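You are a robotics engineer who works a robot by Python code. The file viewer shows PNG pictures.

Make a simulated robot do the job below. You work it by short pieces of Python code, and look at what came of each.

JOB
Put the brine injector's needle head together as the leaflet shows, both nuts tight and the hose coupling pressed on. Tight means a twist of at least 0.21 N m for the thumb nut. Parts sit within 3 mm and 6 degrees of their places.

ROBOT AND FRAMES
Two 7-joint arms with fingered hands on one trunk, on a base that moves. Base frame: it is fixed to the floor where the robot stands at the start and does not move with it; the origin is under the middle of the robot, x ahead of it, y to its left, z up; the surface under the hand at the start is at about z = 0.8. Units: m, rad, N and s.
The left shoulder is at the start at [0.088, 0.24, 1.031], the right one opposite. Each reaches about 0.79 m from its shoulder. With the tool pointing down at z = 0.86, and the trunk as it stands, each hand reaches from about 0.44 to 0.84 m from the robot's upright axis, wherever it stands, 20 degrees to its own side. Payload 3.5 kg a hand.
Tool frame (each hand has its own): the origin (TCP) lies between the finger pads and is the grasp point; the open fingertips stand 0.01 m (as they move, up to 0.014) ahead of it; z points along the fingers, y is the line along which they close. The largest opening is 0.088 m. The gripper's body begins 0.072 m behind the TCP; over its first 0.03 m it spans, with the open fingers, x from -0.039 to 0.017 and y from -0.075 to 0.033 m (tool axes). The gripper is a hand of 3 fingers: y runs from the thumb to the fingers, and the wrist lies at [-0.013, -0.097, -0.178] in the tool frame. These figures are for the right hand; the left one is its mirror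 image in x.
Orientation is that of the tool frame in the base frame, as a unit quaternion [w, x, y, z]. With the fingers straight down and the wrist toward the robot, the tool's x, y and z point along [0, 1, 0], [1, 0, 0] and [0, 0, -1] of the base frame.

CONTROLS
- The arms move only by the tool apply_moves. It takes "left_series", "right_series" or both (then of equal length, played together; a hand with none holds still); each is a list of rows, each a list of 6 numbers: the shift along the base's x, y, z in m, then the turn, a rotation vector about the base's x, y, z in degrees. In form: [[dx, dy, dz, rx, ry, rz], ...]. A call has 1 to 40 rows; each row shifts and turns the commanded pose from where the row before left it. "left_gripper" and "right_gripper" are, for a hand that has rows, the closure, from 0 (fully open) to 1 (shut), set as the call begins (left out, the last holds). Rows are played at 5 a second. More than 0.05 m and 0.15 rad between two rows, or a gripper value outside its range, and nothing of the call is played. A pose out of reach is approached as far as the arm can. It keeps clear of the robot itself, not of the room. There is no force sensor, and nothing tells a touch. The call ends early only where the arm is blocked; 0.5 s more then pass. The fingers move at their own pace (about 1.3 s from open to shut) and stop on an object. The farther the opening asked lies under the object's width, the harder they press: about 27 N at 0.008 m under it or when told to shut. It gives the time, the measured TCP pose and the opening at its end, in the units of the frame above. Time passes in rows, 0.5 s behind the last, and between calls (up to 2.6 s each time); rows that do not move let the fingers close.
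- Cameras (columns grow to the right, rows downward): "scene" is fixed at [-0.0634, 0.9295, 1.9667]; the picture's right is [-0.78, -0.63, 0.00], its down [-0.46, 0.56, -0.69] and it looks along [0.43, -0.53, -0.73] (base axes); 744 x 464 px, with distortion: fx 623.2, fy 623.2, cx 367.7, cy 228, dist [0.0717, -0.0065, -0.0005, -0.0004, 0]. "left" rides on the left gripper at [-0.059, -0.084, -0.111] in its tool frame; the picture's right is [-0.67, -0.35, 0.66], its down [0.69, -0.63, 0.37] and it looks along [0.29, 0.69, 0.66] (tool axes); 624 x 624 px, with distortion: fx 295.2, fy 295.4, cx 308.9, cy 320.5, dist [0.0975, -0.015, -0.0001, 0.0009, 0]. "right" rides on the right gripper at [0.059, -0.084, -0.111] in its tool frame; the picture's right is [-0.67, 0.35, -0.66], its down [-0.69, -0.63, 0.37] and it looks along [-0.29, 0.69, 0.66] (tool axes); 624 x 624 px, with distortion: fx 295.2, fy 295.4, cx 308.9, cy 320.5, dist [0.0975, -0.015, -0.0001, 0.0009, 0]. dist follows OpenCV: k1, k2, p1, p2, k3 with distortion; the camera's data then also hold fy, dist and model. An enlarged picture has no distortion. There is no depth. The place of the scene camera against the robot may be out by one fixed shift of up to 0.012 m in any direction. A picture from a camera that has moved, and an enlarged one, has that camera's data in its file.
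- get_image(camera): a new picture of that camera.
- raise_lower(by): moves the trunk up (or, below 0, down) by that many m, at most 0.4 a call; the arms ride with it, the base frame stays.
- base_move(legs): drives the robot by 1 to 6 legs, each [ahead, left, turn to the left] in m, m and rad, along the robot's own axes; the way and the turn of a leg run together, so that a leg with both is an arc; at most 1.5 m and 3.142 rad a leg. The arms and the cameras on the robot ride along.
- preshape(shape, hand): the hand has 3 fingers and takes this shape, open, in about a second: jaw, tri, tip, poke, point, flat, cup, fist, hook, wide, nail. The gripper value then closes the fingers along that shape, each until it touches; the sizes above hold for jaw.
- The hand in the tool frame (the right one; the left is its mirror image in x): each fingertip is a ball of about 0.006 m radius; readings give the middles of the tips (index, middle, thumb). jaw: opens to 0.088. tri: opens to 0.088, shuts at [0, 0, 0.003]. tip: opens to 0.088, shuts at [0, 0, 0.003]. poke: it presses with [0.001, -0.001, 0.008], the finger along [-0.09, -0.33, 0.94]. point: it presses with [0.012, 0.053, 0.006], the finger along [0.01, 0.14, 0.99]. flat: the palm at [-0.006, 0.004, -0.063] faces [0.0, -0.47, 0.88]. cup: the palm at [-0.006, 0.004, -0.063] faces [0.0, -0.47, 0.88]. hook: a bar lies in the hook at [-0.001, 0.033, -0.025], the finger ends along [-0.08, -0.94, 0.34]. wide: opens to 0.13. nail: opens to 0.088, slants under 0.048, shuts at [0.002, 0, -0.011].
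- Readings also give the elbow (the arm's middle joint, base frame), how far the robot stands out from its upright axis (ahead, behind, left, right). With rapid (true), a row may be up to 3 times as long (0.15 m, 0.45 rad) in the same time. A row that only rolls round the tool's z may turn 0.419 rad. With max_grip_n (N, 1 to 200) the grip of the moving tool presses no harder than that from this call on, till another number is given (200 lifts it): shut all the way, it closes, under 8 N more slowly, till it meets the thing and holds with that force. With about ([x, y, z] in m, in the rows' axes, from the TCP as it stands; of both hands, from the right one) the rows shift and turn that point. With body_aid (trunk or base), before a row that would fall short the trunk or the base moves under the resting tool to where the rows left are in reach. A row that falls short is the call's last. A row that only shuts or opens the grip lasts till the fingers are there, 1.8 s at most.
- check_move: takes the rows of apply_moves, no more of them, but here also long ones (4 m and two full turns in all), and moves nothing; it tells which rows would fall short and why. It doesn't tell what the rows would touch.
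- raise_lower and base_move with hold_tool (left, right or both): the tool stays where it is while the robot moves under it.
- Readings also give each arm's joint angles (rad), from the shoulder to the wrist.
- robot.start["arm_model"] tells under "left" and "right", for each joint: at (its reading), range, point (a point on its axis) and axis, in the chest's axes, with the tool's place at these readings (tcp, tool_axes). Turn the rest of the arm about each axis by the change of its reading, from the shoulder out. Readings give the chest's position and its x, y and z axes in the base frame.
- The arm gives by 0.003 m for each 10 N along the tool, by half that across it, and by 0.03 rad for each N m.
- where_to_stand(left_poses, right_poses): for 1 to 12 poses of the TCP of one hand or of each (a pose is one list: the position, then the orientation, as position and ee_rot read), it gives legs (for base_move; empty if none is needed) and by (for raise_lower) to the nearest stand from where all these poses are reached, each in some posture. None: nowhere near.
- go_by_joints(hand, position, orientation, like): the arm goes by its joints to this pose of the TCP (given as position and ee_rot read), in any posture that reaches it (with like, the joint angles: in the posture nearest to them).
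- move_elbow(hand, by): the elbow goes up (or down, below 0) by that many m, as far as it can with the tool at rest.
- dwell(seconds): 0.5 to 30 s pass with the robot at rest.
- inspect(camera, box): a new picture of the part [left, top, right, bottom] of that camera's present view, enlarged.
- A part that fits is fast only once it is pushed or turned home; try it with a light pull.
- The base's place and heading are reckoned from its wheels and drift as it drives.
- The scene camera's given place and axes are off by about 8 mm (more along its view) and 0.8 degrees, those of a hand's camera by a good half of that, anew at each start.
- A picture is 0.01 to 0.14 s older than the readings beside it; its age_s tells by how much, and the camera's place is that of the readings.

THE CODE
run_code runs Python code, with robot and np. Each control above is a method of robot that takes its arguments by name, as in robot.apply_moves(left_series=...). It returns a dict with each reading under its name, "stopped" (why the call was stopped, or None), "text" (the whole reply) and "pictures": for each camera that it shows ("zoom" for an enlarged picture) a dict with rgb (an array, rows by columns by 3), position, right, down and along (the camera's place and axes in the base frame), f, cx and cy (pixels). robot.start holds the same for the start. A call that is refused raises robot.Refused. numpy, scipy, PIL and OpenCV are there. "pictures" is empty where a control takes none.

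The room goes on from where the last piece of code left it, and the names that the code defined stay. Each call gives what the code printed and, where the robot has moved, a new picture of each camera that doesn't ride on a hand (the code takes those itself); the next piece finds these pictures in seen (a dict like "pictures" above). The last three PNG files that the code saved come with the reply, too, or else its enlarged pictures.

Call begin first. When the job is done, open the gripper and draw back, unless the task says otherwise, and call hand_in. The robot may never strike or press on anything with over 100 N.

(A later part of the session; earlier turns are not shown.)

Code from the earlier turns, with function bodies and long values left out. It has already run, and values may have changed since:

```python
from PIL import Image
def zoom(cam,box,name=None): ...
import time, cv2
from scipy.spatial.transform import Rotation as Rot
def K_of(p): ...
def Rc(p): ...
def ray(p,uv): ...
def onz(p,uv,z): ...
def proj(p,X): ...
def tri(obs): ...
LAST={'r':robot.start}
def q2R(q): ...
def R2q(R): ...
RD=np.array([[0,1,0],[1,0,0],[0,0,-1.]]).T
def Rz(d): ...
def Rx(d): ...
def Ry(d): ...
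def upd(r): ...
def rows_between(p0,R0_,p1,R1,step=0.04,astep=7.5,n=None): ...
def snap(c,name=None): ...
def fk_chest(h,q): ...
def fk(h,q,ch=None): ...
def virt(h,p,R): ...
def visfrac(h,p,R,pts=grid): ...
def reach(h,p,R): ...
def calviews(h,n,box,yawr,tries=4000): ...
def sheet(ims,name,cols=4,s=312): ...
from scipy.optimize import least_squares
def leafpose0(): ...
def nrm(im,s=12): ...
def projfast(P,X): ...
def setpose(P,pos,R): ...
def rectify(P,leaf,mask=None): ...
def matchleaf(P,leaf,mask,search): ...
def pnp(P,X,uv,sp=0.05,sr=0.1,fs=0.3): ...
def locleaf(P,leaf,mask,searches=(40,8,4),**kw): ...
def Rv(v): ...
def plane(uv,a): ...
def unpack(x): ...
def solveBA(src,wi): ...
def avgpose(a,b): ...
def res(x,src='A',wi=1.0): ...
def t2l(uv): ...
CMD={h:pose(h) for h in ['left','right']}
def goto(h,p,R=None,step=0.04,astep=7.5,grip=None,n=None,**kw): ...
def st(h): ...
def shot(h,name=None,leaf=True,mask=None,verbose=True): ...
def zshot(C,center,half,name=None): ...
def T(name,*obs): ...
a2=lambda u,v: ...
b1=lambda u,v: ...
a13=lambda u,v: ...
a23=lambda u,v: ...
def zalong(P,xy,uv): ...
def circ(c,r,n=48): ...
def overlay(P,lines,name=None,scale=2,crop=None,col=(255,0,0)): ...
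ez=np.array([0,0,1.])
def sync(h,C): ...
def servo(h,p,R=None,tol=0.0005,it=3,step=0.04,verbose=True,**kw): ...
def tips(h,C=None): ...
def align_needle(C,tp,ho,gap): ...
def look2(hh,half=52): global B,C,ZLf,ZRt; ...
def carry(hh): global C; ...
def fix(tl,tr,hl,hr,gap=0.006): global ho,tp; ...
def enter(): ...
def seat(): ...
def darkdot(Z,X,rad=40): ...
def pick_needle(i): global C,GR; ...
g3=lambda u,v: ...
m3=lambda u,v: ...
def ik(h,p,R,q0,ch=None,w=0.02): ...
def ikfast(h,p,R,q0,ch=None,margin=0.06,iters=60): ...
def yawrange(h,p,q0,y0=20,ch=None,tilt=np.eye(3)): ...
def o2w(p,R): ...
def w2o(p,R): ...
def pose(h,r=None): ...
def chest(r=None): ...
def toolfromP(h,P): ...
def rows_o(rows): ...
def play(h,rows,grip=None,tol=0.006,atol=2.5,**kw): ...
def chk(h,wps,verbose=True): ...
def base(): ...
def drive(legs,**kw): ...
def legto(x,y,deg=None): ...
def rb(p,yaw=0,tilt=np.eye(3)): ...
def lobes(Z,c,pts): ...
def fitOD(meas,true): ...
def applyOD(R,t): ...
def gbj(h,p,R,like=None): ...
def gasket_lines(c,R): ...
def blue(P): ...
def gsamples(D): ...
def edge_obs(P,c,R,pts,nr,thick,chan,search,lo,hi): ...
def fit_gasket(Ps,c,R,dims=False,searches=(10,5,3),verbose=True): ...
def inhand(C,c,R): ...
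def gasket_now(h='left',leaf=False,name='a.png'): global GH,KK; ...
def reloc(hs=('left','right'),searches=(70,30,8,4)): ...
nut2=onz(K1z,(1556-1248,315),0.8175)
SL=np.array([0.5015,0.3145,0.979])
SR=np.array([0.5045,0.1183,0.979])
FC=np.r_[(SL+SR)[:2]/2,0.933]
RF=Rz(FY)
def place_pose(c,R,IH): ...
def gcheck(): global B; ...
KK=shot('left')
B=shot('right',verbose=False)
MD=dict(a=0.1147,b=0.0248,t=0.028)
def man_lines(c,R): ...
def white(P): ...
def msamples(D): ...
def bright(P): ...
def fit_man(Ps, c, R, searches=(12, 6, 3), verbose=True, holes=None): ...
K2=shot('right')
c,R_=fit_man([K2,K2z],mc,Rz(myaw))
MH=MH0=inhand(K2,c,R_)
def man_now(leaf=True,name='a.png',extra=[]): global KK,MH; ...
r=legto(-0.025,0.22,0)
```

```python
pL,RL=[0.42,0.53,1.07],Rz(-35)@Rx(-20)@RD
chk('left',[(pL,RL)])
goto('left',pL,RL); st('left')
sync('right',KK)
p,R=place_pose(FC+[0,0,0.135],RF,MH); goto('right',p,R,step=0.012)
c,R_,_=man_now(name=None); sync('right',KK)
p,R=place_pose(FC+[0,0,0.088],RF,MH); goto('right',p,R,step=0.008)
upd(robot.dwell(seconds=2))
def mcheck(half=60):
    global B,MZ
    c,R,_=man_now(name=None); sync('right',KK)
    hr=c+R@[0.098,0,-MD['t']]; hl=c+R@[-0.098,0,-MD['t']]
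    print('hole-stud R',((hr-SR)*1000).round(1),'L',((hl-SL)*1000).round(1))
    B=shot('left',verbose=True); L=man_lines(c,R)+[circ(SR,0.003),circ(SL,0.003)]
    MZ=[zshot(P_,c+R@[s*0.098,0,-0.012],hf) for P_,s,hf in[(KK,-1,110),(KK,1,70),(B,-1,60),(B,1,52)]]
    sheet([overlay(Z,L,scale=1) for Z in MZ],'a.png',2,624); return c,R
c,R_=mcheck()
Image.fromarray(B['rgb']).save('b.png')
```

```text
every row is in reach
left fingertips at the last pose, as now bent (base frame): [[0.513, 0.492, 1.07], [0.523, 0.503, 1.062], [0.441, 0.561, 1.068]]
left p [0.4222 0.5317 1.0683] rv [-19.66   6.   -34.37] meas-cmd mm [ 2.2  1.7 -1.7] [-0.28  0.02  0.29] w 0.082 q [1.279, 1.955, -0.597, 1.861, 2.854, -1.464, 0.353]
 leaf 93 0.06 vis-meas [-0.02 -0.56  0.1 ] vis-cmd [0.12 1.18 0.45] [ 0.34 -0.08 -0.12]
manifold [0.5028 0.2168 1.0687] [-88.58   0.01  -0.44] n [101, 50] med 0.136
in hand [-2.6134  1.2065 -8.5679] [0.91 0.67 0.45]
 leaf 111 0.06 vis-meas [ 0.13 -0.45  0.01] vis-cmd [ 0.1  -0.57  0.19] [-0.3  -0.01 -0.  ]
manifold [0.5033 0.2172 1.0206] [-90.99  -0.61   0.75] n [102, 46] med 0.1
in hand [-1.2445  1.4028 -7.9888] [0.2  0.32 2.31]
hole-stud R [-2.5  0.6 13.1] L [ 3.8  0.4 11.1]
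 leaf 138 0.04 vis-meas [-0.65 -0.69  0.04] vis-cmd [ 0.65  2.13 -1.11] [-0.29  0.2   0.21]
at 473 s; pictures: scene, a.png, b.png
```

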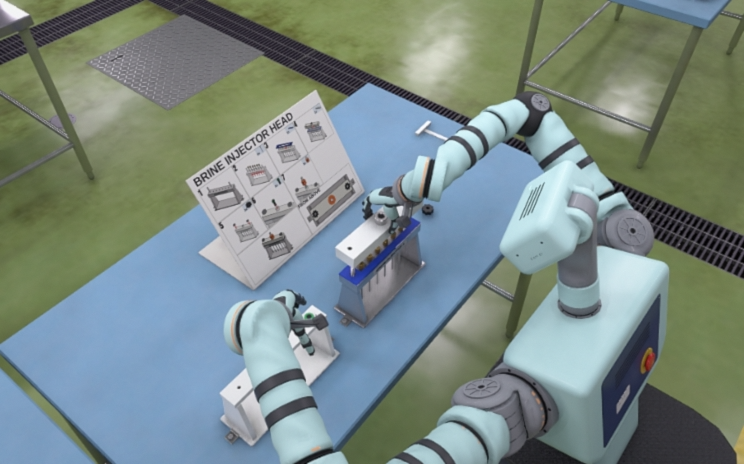

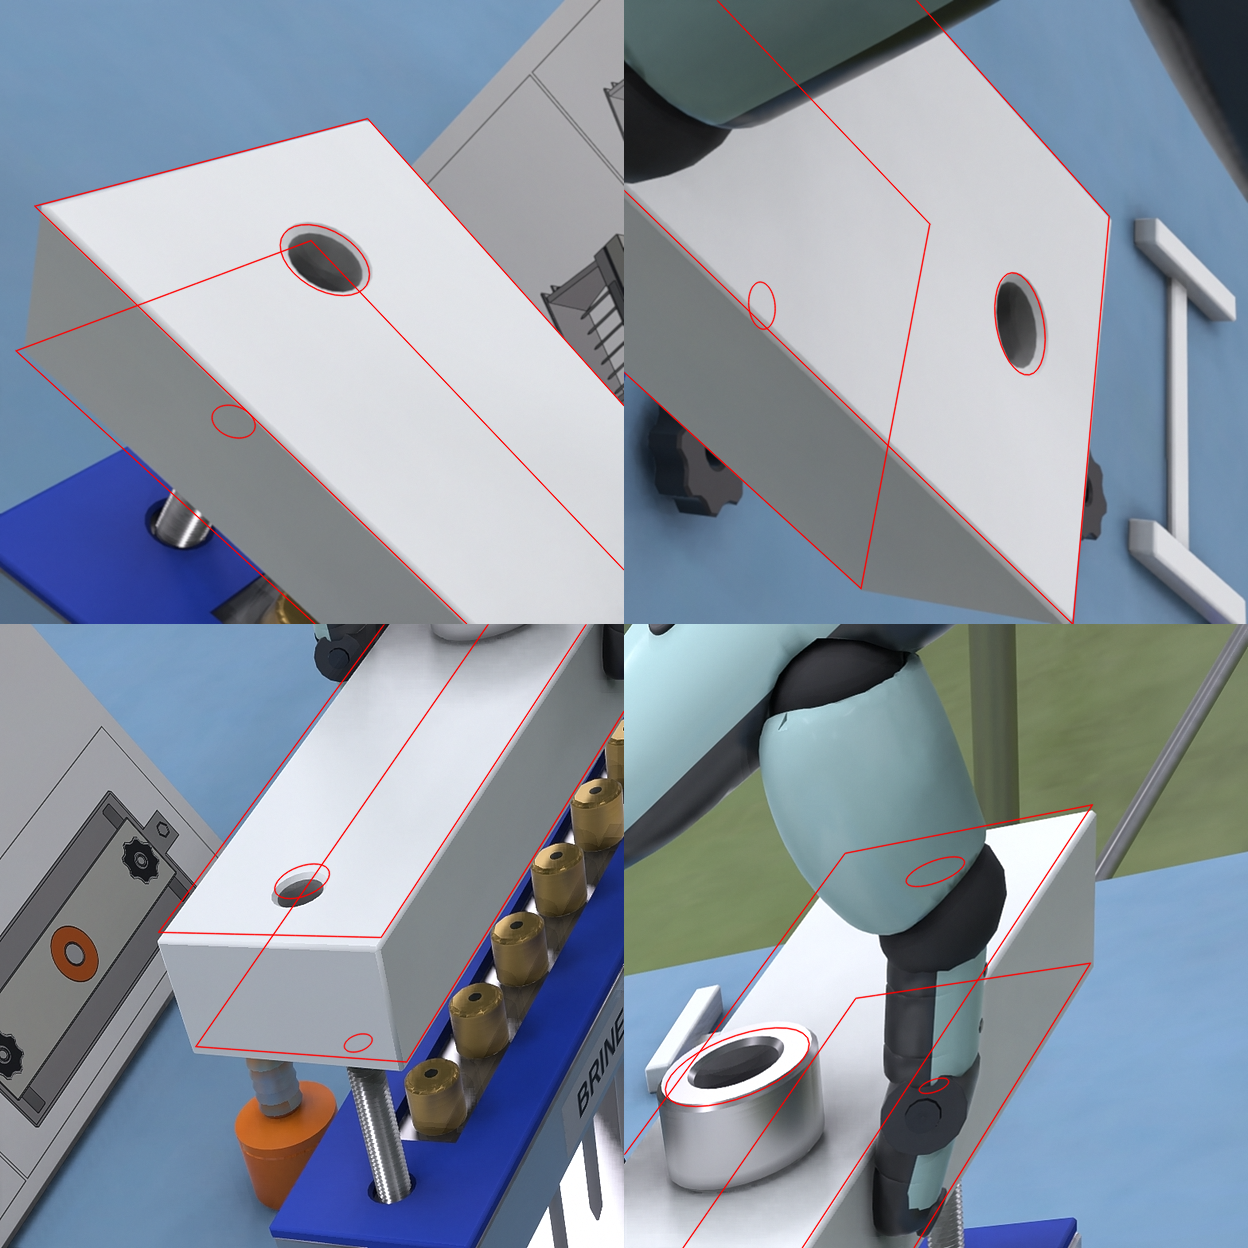

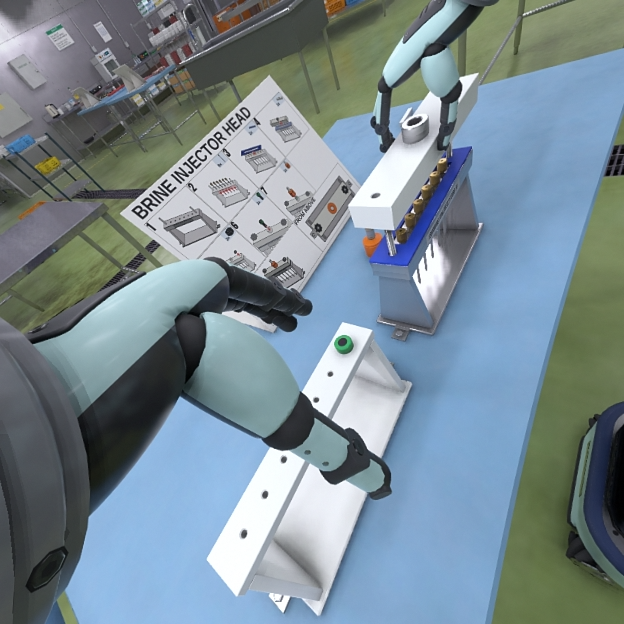

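```python
def pnp_obj(obs,c,R,dims):
    def model(k,d):
        a,b,t,ph=d
        return {'hL':(-0.098,0,0),'hR':(0.098,0,0),'tBL':(-a,b,0),'tFL':(-a,-b,0),'bFL':(-a,-b,-t),'bBL':(-a,b,-t),'tBR':(a,b,0),'tFR':(a,-b,0),'bFR':(a,-b,-t),'port':(0,0,ph)}[k]
    def f(x):
        R2=Rv(x[3:6])@R; o=[]
        for P,k,uv in obs:
            X=c+x[:3]+R2@np.array(model(k,dims+x[6:])); o.append((projfast(P,X[None])[0]-uv)/P['f']*np.linalg.norm(X-P['position'])*1000)
        return np.concatenate(o+[x[6:]*100])
    s=least_squares(f,np.zeros(10),x_scale=0.001); print('res mm',s.fun.round(1),'dims',dims+s.x[6:])
    return c+s.x[:3],Rv(s.x[3:6])@R
ob=[(MZ[0],'hL',(325,258)),(MZ[0],'tBL',(368,119)),(MZ[0],'tFL',(39,207)),(MZ[0],'bFL',(26,343)),
(MZ[1],'hR',(1023-624,324)),(MZ[1],'tBR',(1110-624,216)),(MZ[1],'tFR',(1073-624,622)),(MZ[1],'bFR',(863-624,589)),
(MZ[2],'hL',(299,890-624)),(MZ[2],'tBL',(159,939-624)),(MZ[2],'tFL',(381,944-624)),(MZ[2],'bFL',(406,1069-624)),(MZ[2],'bBL',(193,1053-624)),
(MZ[3],'tFR',(1094-624,811-624)),(MZ[3],'bFR',(1093-624,967-624)),(MZ[3],'port',(735-624,1068-624))]
c2,R2_=pnp_obj(ob,c,R_,np.array([0.1147,0.0248,0.0295,0.016]))
print(c2,Rot.from_matrix(R2_).as_euler('ZYX',degrees=True),c,Rot.from_matrix(R_).as_euler('ZYX',degrees=True))
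for i in range(8):
    upd(robot.dwell(seconds=0.5)); K=shot('right',leaf=False); pt,Rt=K['tool']; cc,RR=fit_man([K],pt+Rt@MH[0],Rt@MH[1],verbose=False); ih=inhand(K,cc,RR)
    print(LAST['r']['time_s'],ih[0]*1000,Rot.from_matrix(ih[1]@MH0[1].T).as_rotvec(degrees=True).round(2))
```

```text
res mm [ 0.   0.5 -0.2  0.4 -0.3  0.1 -1.   1.4 -0.9 -0.1 -0.3  0.4 -0.8  0.4 -0.9 -0.2 -0.1 -0.7 -0.6 -0.4 -1.   0.2 -1.  -0.3 -0.  -0.7 -0.3 -1.2 -0.8
 -0.8 -0.2  0.   0.  -0.  -0.  -0.1] dims [0.1147 0.0247 0.0294 0.0146]
[0.5035 0.2176 1.0199] [-91.2993  -0.904    1.1166] [0.5033 0.2172 1.0206] [-90.9907  -0.6063   0.7464]
473.1 [-1.232   1.3969 -7.9871] [0.1  0.34 2.34]
473.6 [-1.4711  1.5399 -8.1057] [0.4  0.19 1.71]
474.1 [-1.4546  1.5879 -8.1002] [0.46 0.19 1.67]
474.6 [-1.4481  1.5916 -8.0957] [0.45 0.18 1.68]
475.2 [-1.4444  1.5944 -8.1011] [0.43 0.16 1.68]
475.7 [-1.4438  1.5915 -8.0966] [0.44 0.17 1.68]
476.2 [-1.5613  1.7155 -7.9738] [ 0.53 -0.24  0.94]
476.7 [-1.6126  1.7088 -7.9921] [ 0.57 -0.39  0.78]
at 477 s; pictures: scene
```

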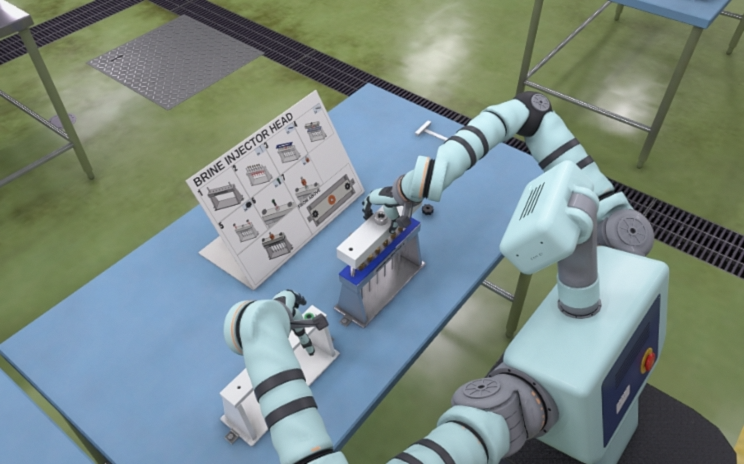

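```python
def man_quick(verbose=True):
    global MH,KK
    KK=shot('right',verbose=False); pt,Rt=KK['tool']
    c,R=fit_man([KK],pt+Rt@MH[0],Rt@MH[1],searches=(12,6,3),verbose=False); MH=inhand(KK,c,R); sync('right',KK)
    er=c+R@[0.098,0,-MD['t']]-SR; el=c+R@[-0.098,0,-MD['t']]-SL
    if verbose: print(LAST['r']['time_s'],'R',(er*1000).round(1),'L',(el*1000).round(1),'roll',Rot.from_matrix(R).as_euler('ZYX',degrees=True)[2].round(2),'inhand',(MH[0]*1000).round(1),Rot.from_matrix(MH[1]@MH0[1].T).as_rotvec(degrees=True).round(2))
    return er,el
ztop=0.979+MD['t']
def man_to(dz,step=0.003):
    p,R=place_pose(np.r_[FC[:2],ztop+dz],RF,MH); goto('right',p,R,step=step)
man_quick(); man_to(0.005); man_quick()
for k in range(5):
    man_to(0.002); er,el=man_quick()
    if max(np.linalg.norm(er[:2]),np.linalg.norm(el[:2]))<0.0011: break
man_to(-0.0035,0.0015); er,el=man_quick()
c,R_=mcheck()
```

```text
476.7 R [ 0.2 -0.  14.4] L [ 1.4 -0.3  9.8] roll 0.36 inhand [-1.6  1.7 -8. ] [ 0.57 -0.39  0.78]
477.5 R [-0.5 -0.4  4.6] L [-1.  -0.6  4. ] roll -0.3 inhand [-1.7  1.6 -8.1] [ 0.61 -0.3   0.7 ]
478.0 R [0.4 0.2 1.9] L [-0.3 -0.1  3.2] roll -0.04 inhand [-1.9  1.5 -8.2] [ 0.58 -0.06  0.61]
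479.2 R [ 0.7 -0.7 -0.8] L [-0.  -1.  -5.7] roll 0.11 inhand [-1.7  1.5 -8. ] [ 0.7  -1.29  0.18]
 leaf 113 0.05 vis-meas [-0.09 -0.39  0.57] vis-cmd [-0.01  0.01  0.01] [-0.  0. -0.]
manifold [0.5031 0.216  1.0054] [-88.77  -1.24   0.01] n [107, 51] med 0.138
in hand [-2.0009  1.3981 -8.1778] [ 0.8  -1.12  0.04]
hole-stud R [ 0.8 -0.9 -1. ] L [-0.5 -1.2 -5.2]
 leaf 139 0.04 vis-meas [-0.54 -0.7   0.08] vis-cmd [ 0.56  2.14 -1.07] [-0.29  0.19  0.2 ]
at 479 s; pictures: scene, a.png
```

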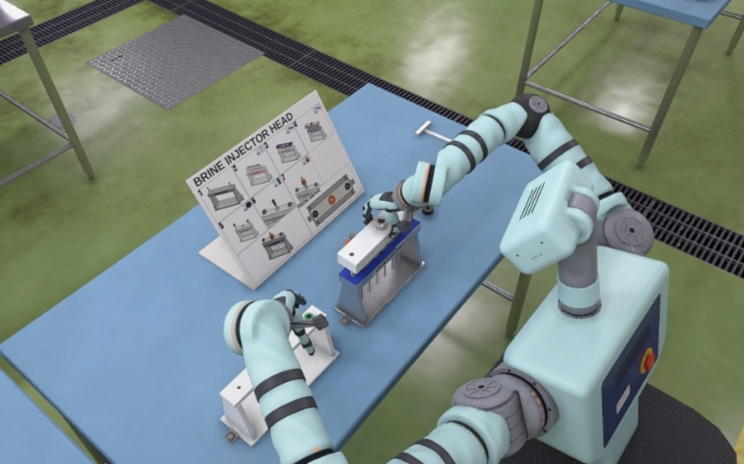

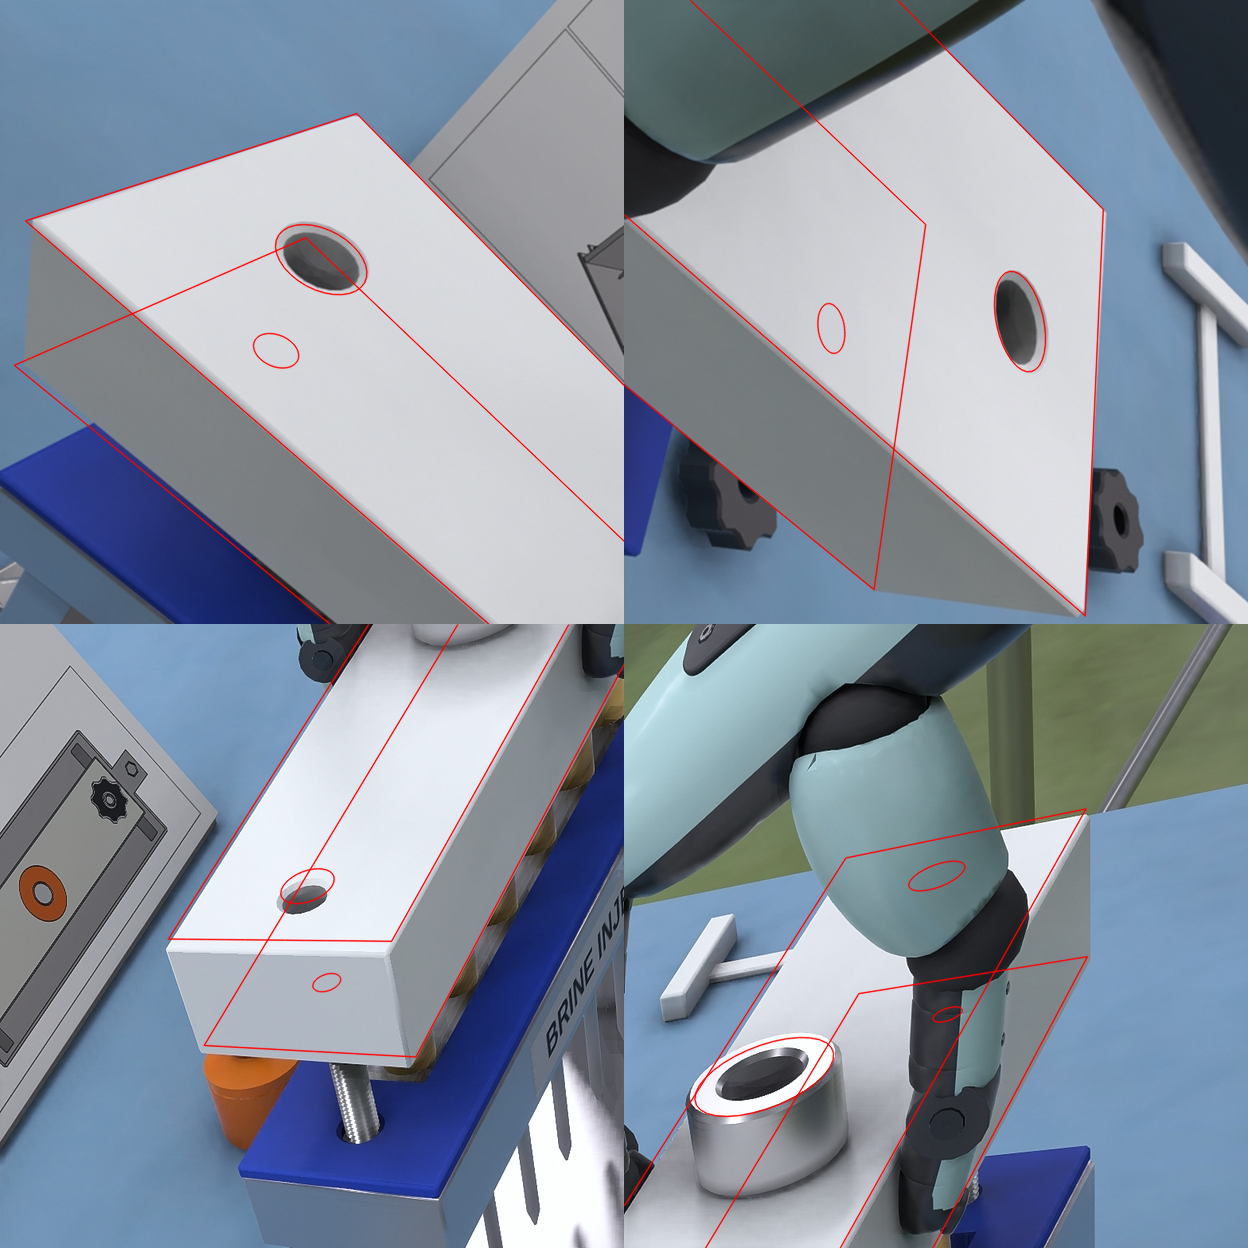

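```python
er,el=man_quick()
p,R=CMD['right']
goto('right',p+[-0.0003,0.0004,-0.002],Rz(-0.4)@R,step=0.001); er,el=man_quick()
```

```text
479.2 R [ 0.7 -0.6 -0.8] L [-0.1 -0.9 -5.6] roll 0.1 inhand [-1.7  1.5 -8. ] [ 0.71 -1.29  0.18]
480.0 R [-0.4  0.2 -4.9] L [-0.2  0.  -6.6] roll 0.03 inhand [-1.7  1.6 -8. ] [ 0.77 -0.41  0.43]
at 480 s; pictures: scene
```

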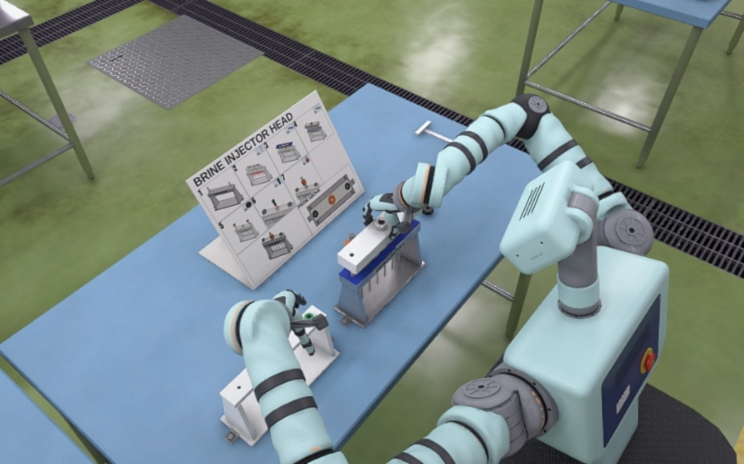

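```python
for dz in [-0.011,-0.017,-0.023,-0.029,-0.035,-0.040]:
    man_to(dz,0.002); er,el=man_quick()
    if abs(er[2]-dz)>0.0035 or abs(el[2]-dz)>0.0035: print('lag'); break
c,R_=mcheck()
```

```text
481.0 R [ -0.5   0.4 -11.2] L [ -0.1   0.2 -10.3] roll 0.1 inhand [-1.9  1.5 -8.1] [ 0.62 -0.35  0.15]
481.9 R [  0.4   0.5 -19.4] L [ -0.3   0.2 -13.8] roll -0.08 inhand [-2.2  1.4 -8.1] [ 0.7   1.08 -0.02]
483.0 R [  0.4   0.5 -23.8] L [  0.2   0.2 -23.7] roll 0.23 inhand [-1.8  1.5 -7.8] [0.7  1.35 0.14]
484.2 R [ -0.7   0.1 -27.5] L [  0.1  -0.1 -28.8] roll 0.1 inhand [-1.5  1.4 -7.9] [0.42 1.1  0.4 ]
485.3 R [  0.5   0.6 -36.9] L [  0.1   0.4 -33.7] roll -0.08 inhand [-1.6  1.3 -7.9] [0.43 1.86 0.28]
486.4 R [ -0.5   0.4 -40.3] L [  0.1   0.2 -39.6] roll 0.04 inhand [-1.4  1.4 -7.8] [0.56 1.92 0.54]
 leaf 109 0.05 vis-meas [-0.54 -0.72  0.1 ] vis-cmd [ 0.   -0.01  0.  ] [-0.  0.  0.]
manifold [0.5026 0.2163 0.9688] [-89.09   0.4   -0.07] n [106, 49] med 0.092
in hand [-1.704   1.221  -7.9562] [0.67 2.12 0.31]
hole-stud R [ -0.4   0.2 -40.4] L [ -0.5  -0.  -39. ]
 leaf 139 0.04 vis-meas [-0.67 -0.69  0.06] vis-cmd [ 0.53  2.22 -1.09] [-0.29  0.2   0.21]
at 486 s; pictures: scene, a.png
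```

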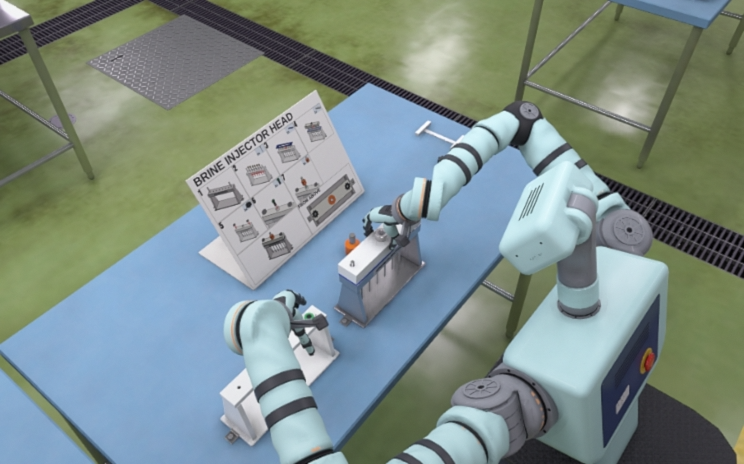

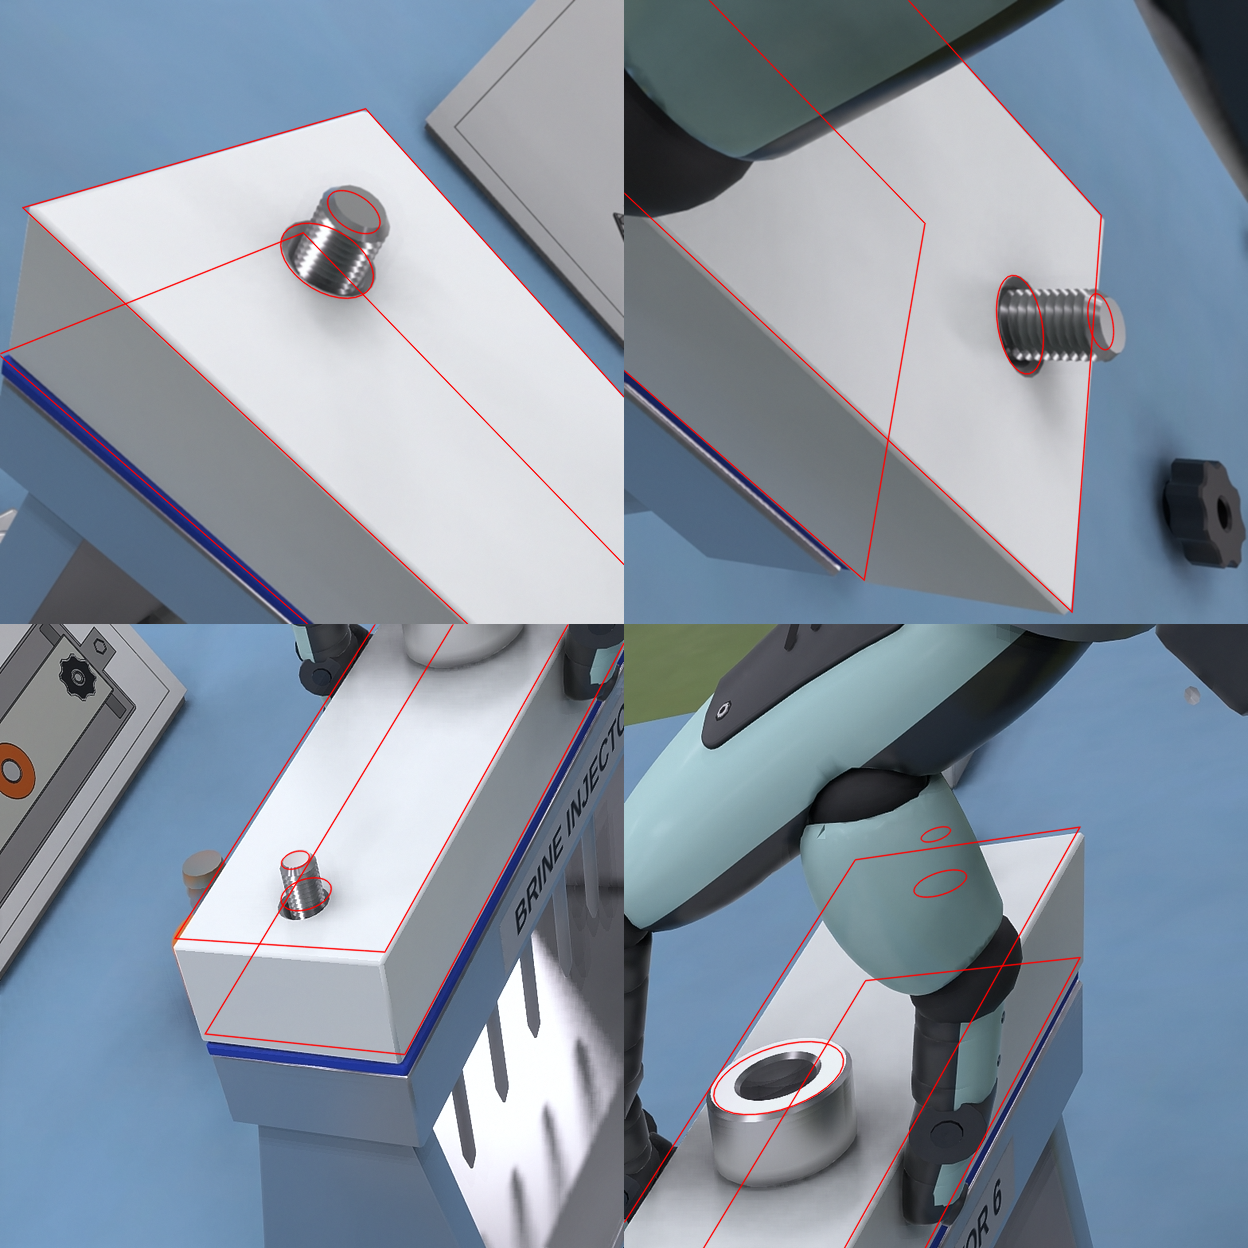

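```python
man_to(-0.0425,0.001); er,el=man_quick()
play('right',[[0]*6]*2,0.2); st('right')
goto('right',CMD['right'][0]+[0,0,0.07],Rz(0.87)@RD,step=0.012)
K1=shot('right'); B=shot('left')
Zs=[zshot(K1,SL,60),zshot(K1,SR,52),zshot(B,SL-0.02*ez,52),zshot(B,SR-0.02*ez,52)]
c,R_=fit_man([K1],np.r_[FC[:2],0.9665],RF)
sheet([Z['rgb'] for Z in Zs],'a.png',2,624)
```

```text
487.2 R [  0.2   0.4 -40.5] L [ -0.1   0.2 -39.5] roll -0.32 inhand [-1.8  1.4 -8.2] [ 0.77  2.72 -0.05]
right p [0.5028 0.2181 0.9582] rv [-2.41 -0.57  1.52] meas-cmd mm [ 0.9  0.1 -2. ] [-0.11  0.08  0.17] w 0.0728 q [2.157, 0.792, -1.44, 1.913, 1.822, -1.784, 2.147]
 leaf 115 0.06 vis-meas [ 0.36 -0.32  0.43] vis-cmd [-0.4  -0.25 -2.51] [-0.08 -0.28  0.09]
 leaf 139 0.04 vis-meas [-0.75 -0.73  0.11] vis-cmd [ 0.2   2.16 -0.99] [-0.29  0.17  0.21]
manifold [0.5035 0.2169 0.9683] [-89.16   0.2   -0.08] n [119] med 0.036
at 491 s; pictures: scene, a.png
```

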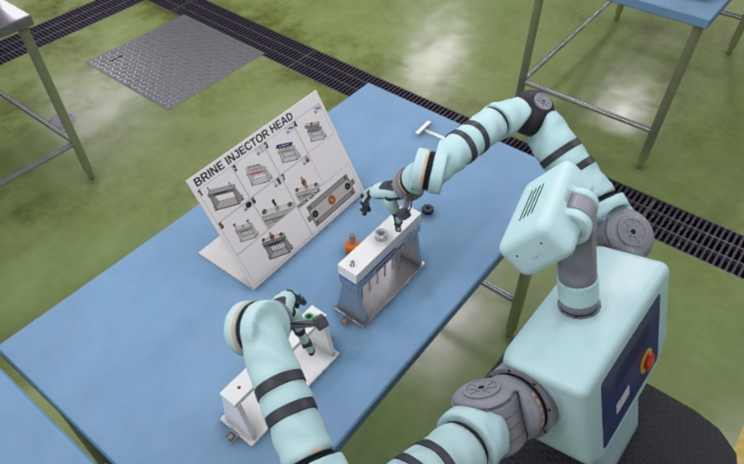

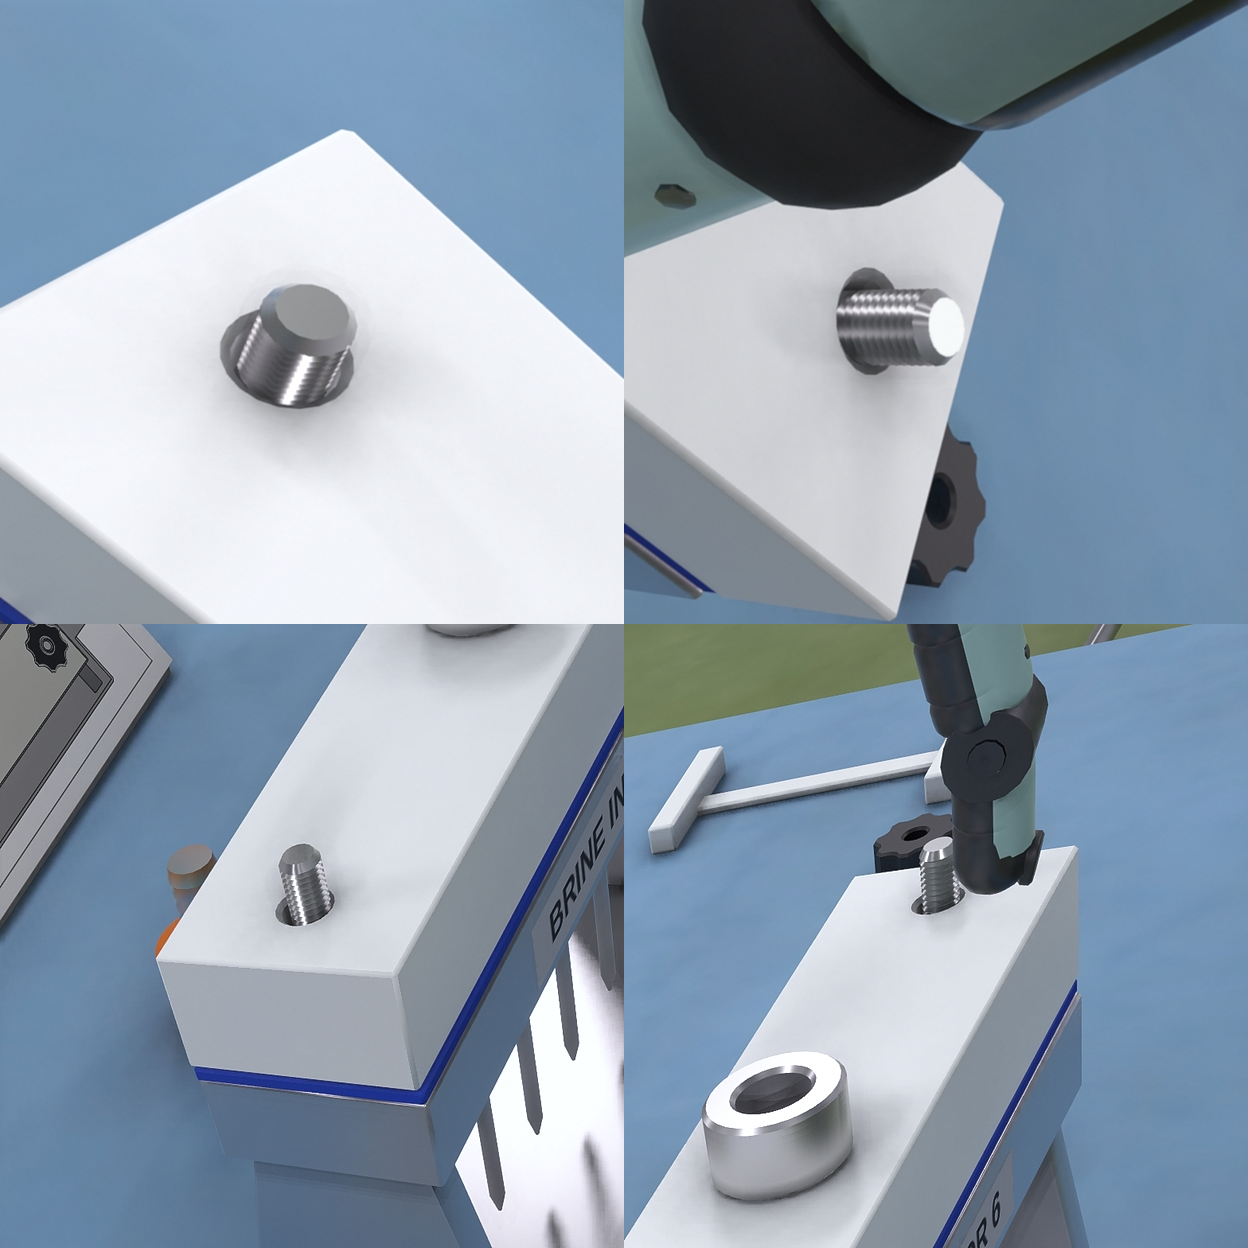

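```python
SLr=T('SL',(Zs[0],(311,312)),(Zs[2],(299,855-624)));SRr=T('SR',(Zs[1],(947-624,327)),(Zs[3],(937-624,845-624)))
T('holeL',(Zs[0],(287,358)),(Zs[2],(305,912-624)));T('holeR',(Zs[1],(869-624,321)),(Zs[3],(936-624,904-624)))
print(onz(Zs[0],(311,312),0.9792),onz(Zs[1],(947-624,327),0.9792))
goto('right',[0.52,0.02,1.08],RD)
pL,RL=np.array([0.37,0.40,0.90]),Rz(-35)@Ry(-25)@RD
P=virt('left',pL,RL); print(P['position'],proj(P,[FC,SL,SR]),visfrac('left',pL,RL))
chk('left',[([0.36,0.44,1.03],RL),(pL,RL)])
```

```text
SL [0.5015 0.3143 0.9791] [0.51 0.51]
SR [0.5051 0.1157 0.978 ] [0.32 0.32]
holeL [0.5026 0.3151 0.9661] [0.6 0.6]
holeR [0.506  0.1157 0.9649] [0.23 0.23]
[0.502  0.3144 0.9792] [0.5048 0.1168 0.9792]
[0.2354 0.4222 0.9651] [[329.1837 193.878 ]
 [237.4764 230.786 ]
 [344.8115  96.0219]] 0.6
left hand would fall short: row 2, 3 (row 2: joint 4, 5 at its end (1 is at the shoulder); short by 0.019 m and 0.087 rad; the last pose is in reach with the trunk moved by 0.1 m; with body_aid the robot looks for a place from which the rows are in reach)
left fingertips at the last pose, as now bent (base frame): [[0.452, 0.369, 0.918], [0.463, 0.38, 0.916], [0.387, 0.432, 0.877]]
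at 493 s; pictures: scene
```

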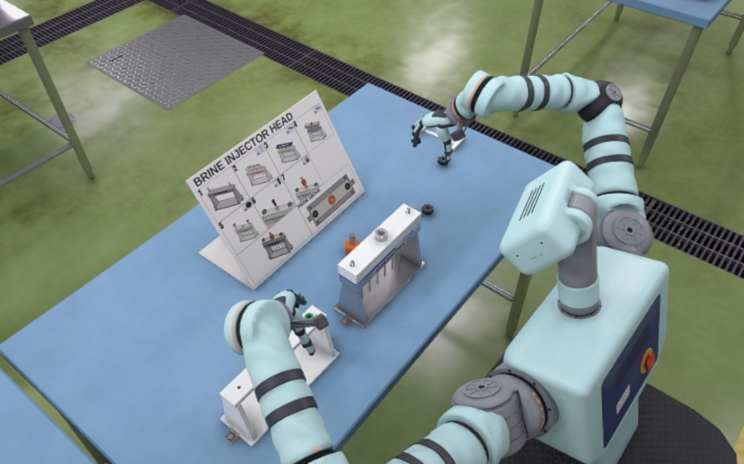

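```python
SL=np.array([0.5016,0.3144,0.979]); SR=np.array([0.5047,0.1178,0.979])
chk('right',[(nut2+[0,0,0.1],RD),(nut2,RD)])
goto('right',nut2+[0,0,0.10],RD,grip=0.4)
K0=servo('right',nut2+[0,0,0.06],RD,it=0,step=0.02); K0z=zshot(K0,nut2,52)
K1=servo('right',nut2+[0,0,0.025],RD,it=0,step=0.02); K1z=zshot(K1,nut2,70)
def nut_lines(c,R,hub=True):
    t=np.linspace(0,2*np.pi,129); r=np.minimum(0.0156,0.0147+0.0014*np.cos(8*t))
    o=np.c_[r*np.cos(t),r*np.sin(t),0*t]; k=np.c_[np.cos(t),np.sin(t),0*t]
    return [o@R.T+c,(o-0.012*ez)@R.T+c,(k*0.0053)@R.T+c]+([(k*0.009-0.0175*ez)@R.T+c] if hub else [])
sheet([overlay(K0z,nut_lines(nut2,Rz(0)),scale=1),overlay(K1z,nut_lines(nut2,Rz(0)),scale=1)],'a.png',2,624)
Image.fromarray(K1['rgb']).save('b.png')
```

```text
every row is in reach
right fingertips at the last pose, as now bent (base frame): [[0.62, -0.055, 0.813], [0.619, -0.069, 0.813], [0.536, -0.056, 0.813]]
  servo False [ 0.05  0.61 -1.97] [ 0.   -0.13  0.13]
  servo False [1.13 0.22 0.09] [ 0.   -0.1   0.18]
at 496 s; pictures: scene, a.png, b.png
```

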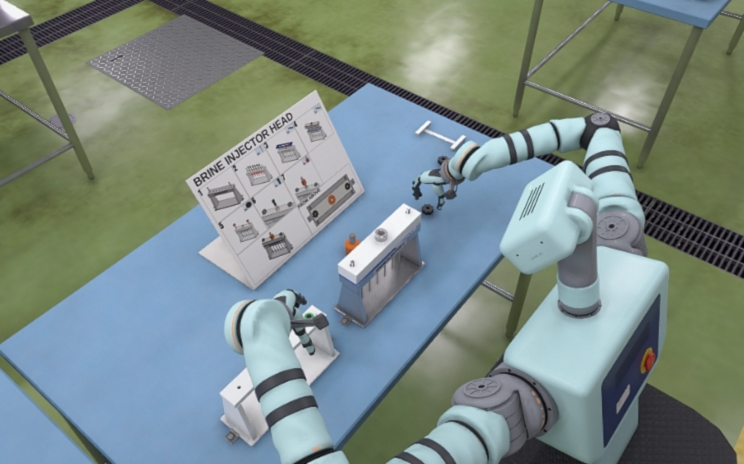

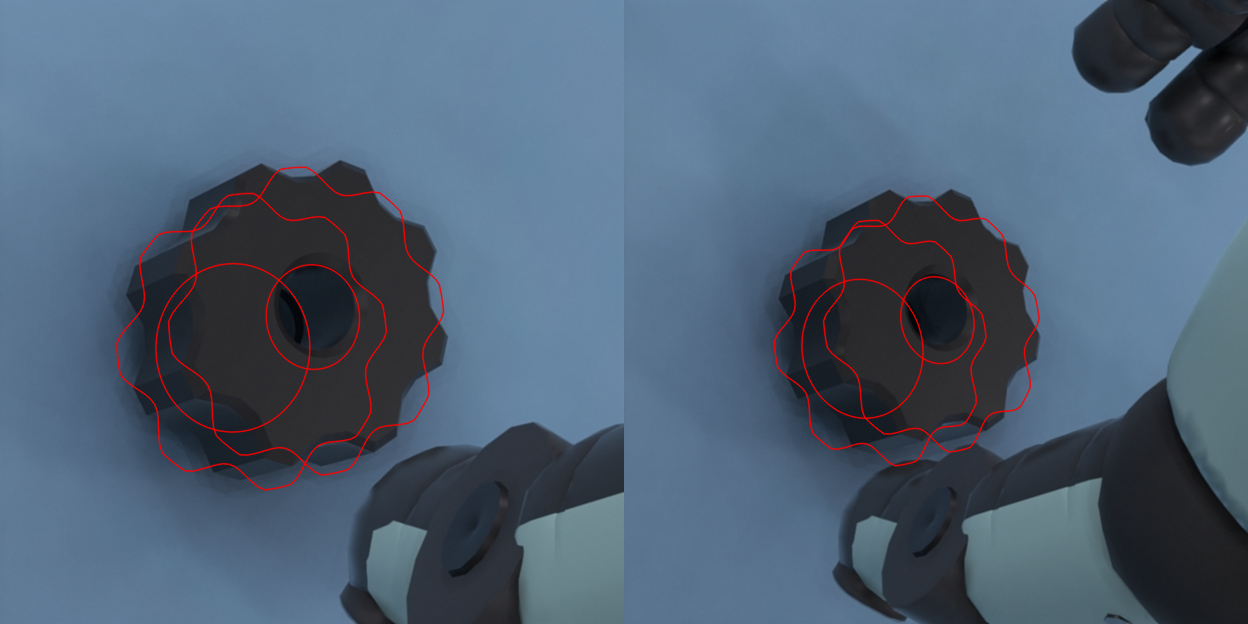

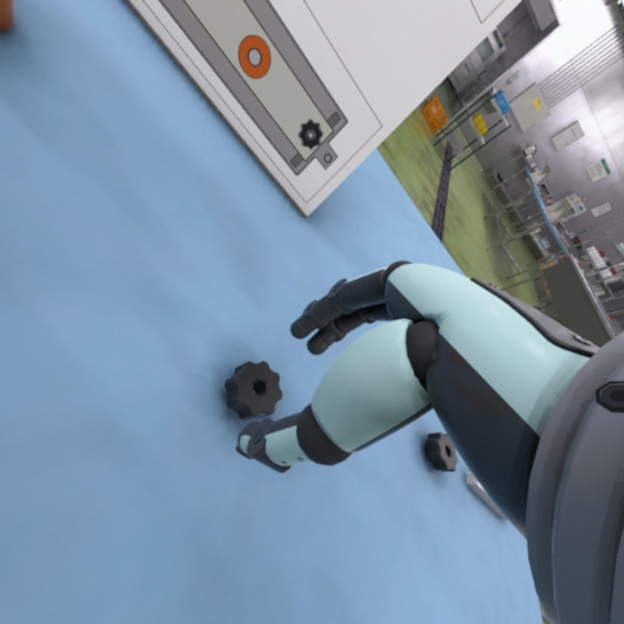

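```python
print(T('n',(K0z,(316,305)),(K1z,(938-624,309))))
nb=onz(K1z,(938-624,309),0.818); print(nb,onz(K0z,(316,305),0.818))
goto('right',[nb[0]+0.0005,nb[1],0.8155],RD,step=0.007)
r=play('right',[[0]*6]*2,1.0,max_grip_n=12); st('right'); print(r['right_fingertips'])
K2=shot('right'); K2z=zshot(K2,nb,70)
Zf=zshot(K2,[0.50,0.10,0.94],52) if (proj(K2,[0.50,0.10,0.94])>0).all() else K2z
sync('right',K2)
goto('right',CMD['right'][0]+[0,0,0.04],step=0.008)
goto('right',[0.54,-0.02,1.02],step=0.03)
goto('right',[SR[0],SR[1],1.02],step=0.03)
C=servo('right',[SR[0],SR[1],1.005],RD,it=0,step=0.01); st('right'); print(LAST['r']['right_fingertips'])
Cz=zshot(C,C['tool'][0],70)
B=shot('left'); Bz=zshot(B,SR+0.012*ez,52)
sheet([K2z['rgb'],Cz['rgb'],Bz['rgb']],'a.png',3,624)
```

```text
n [ 0.5612 -0.0492  0.8163] [0.09 0.09]
[ 0.5612 -0.0492  0.8163]
[ 0.5603 -0.0485  0.818 ] [ 0.5603 -0.0487  0.818 ]
right p [ 0.5608 -0.0487  0.8155] rv [-0.08  0.08 -0.35] meas-cmd mm [ 0.  -0.2 -0. ] [-0.08  0.08 -0.35] w 0.0253 q [1.487, 1.415, -1.316, 1.983, 1.292, -1.175, 1.485]
[[0.0074, 0.0168, 0.0035], [-0.0067, 0.0172, 0.0034], [-0.0001, -0.02, 0.0022]]
  servo True [-1.05  0.77  0.52] [-0.14  0.02  0.12]
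right p [0.5045 0.1207 1.0065] rv [-0.25  0.07  0.22] meas-cmd mm [0.8 2.2 1. ] [-0.11  0.05  0.1 ] w 0.0233 q [2.121, 1.134, -1.328, 2.04, 1.92, -1.775, 1.955]
[[0.0076, 0.0166, 0.0029], [-0.008, 0.0166, 0.0028], [-0.0005, -0.0212, 0.0027]]
 leaf 139 0.05 vis-meas [-0.09 -0.84  0.29] vis-cmd [ 0.28  1.96 -0.95] [-0.28  0.17  0.21]
at 505 s; pictures: scene, a.png
```

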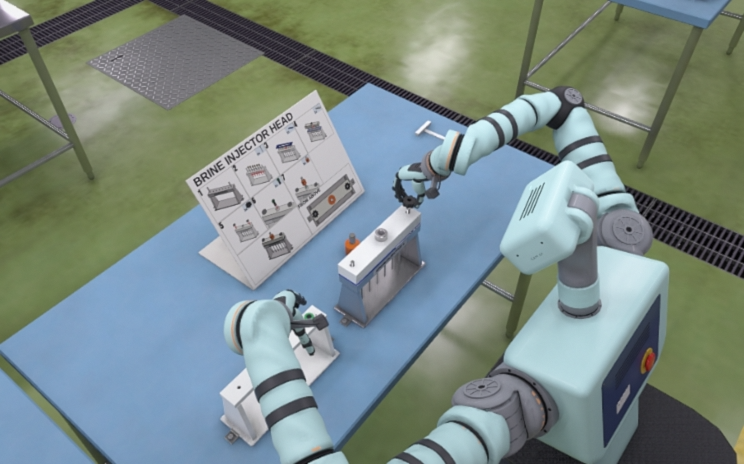

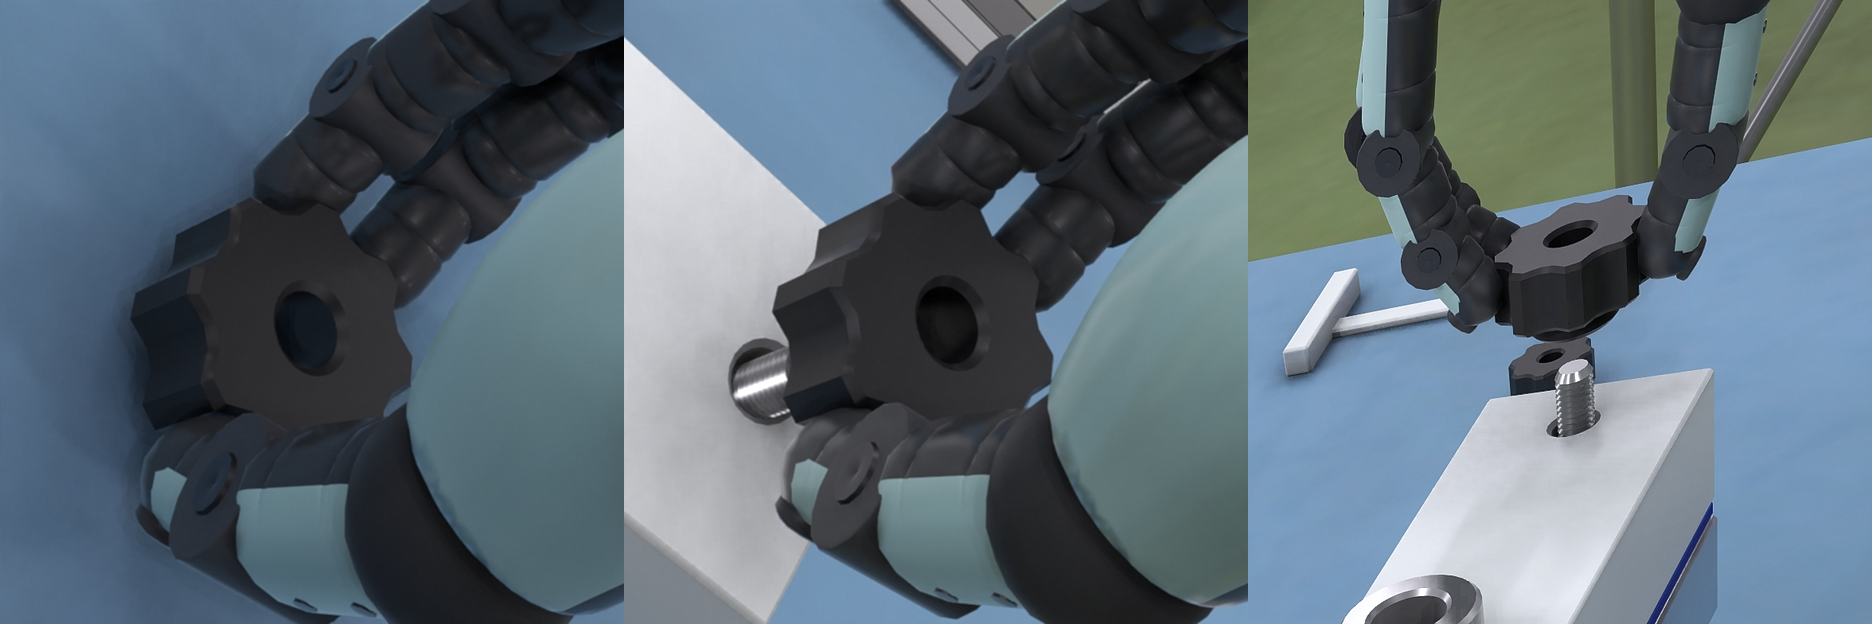

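```python
pL,RL=[0.42,0.40,1.03],Rz(-38)@Rx(-15)@Ry(-8)@RD
P=virt('left',np.array(pL),RL); print(P['position'],proj(P,[SL,SR]),visfrac('left',np.array(pL),RL))
if chk('left',[(pL,RL)]): goto('left',pL,RL); st('left')
C=shot('right'); Cz=zshot(C,C['tool'][0],60)
B=shot('left'); Bz=zshot(B,SR+0.012*ez,52)
pt,Rt=C['tool']; nc=pt+Rt@np.array([0,-0.001,-0.002])
L=nut_lines(nc,Rz(22))+[circ(SR,0.003)]
Image.fromarray(np.hstack([cv2.resize(Cz['rgb'],(936,936)),cv2.resize(Bz['rgb'],(936,936))])).save('a.png')
sheet([overlay(Cz,L,scale=1),overlay(Bz,L,scale=1)],'b.png',2,624)
```

```text
[0.3228 0.4358 1.1402] [[324.62   301.8502]
 [405.8158 169.0024]] 0.5714285714285714
every row is in reach
left fingertips at the last pose, as now bent (base frame): [[0.503, 0.363, 1.036], [0.514, 0.373, 1.03], [0.433, 0.432, 1.021]]
left p [0.4206 0.4032 1.027 ] rv [-17.4   -2.36 -36.83] meas-cmd mm [ 0.6  3.2 -3. ] [-0.23  0.39 -0.22] w 0.082 q [1.344, 1.717, -0.557, 2.232, 2.281, -1.133, 0.742]
 leaf 122 0.06 vis-meas [-0.48 -0.58  0.28] vis-cmd [ 0.72 -0.09 -0.45] [ 0.01  0.04 -0.02]
 leaf 72 0.05 vis-meas [-0.86 -0.89  0.92] vis-cmd [ 1.11  2.91 -1.76] [-0.14  0.41 -0.23]
at 507 s; pictures: scene, a.png, b.png
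```

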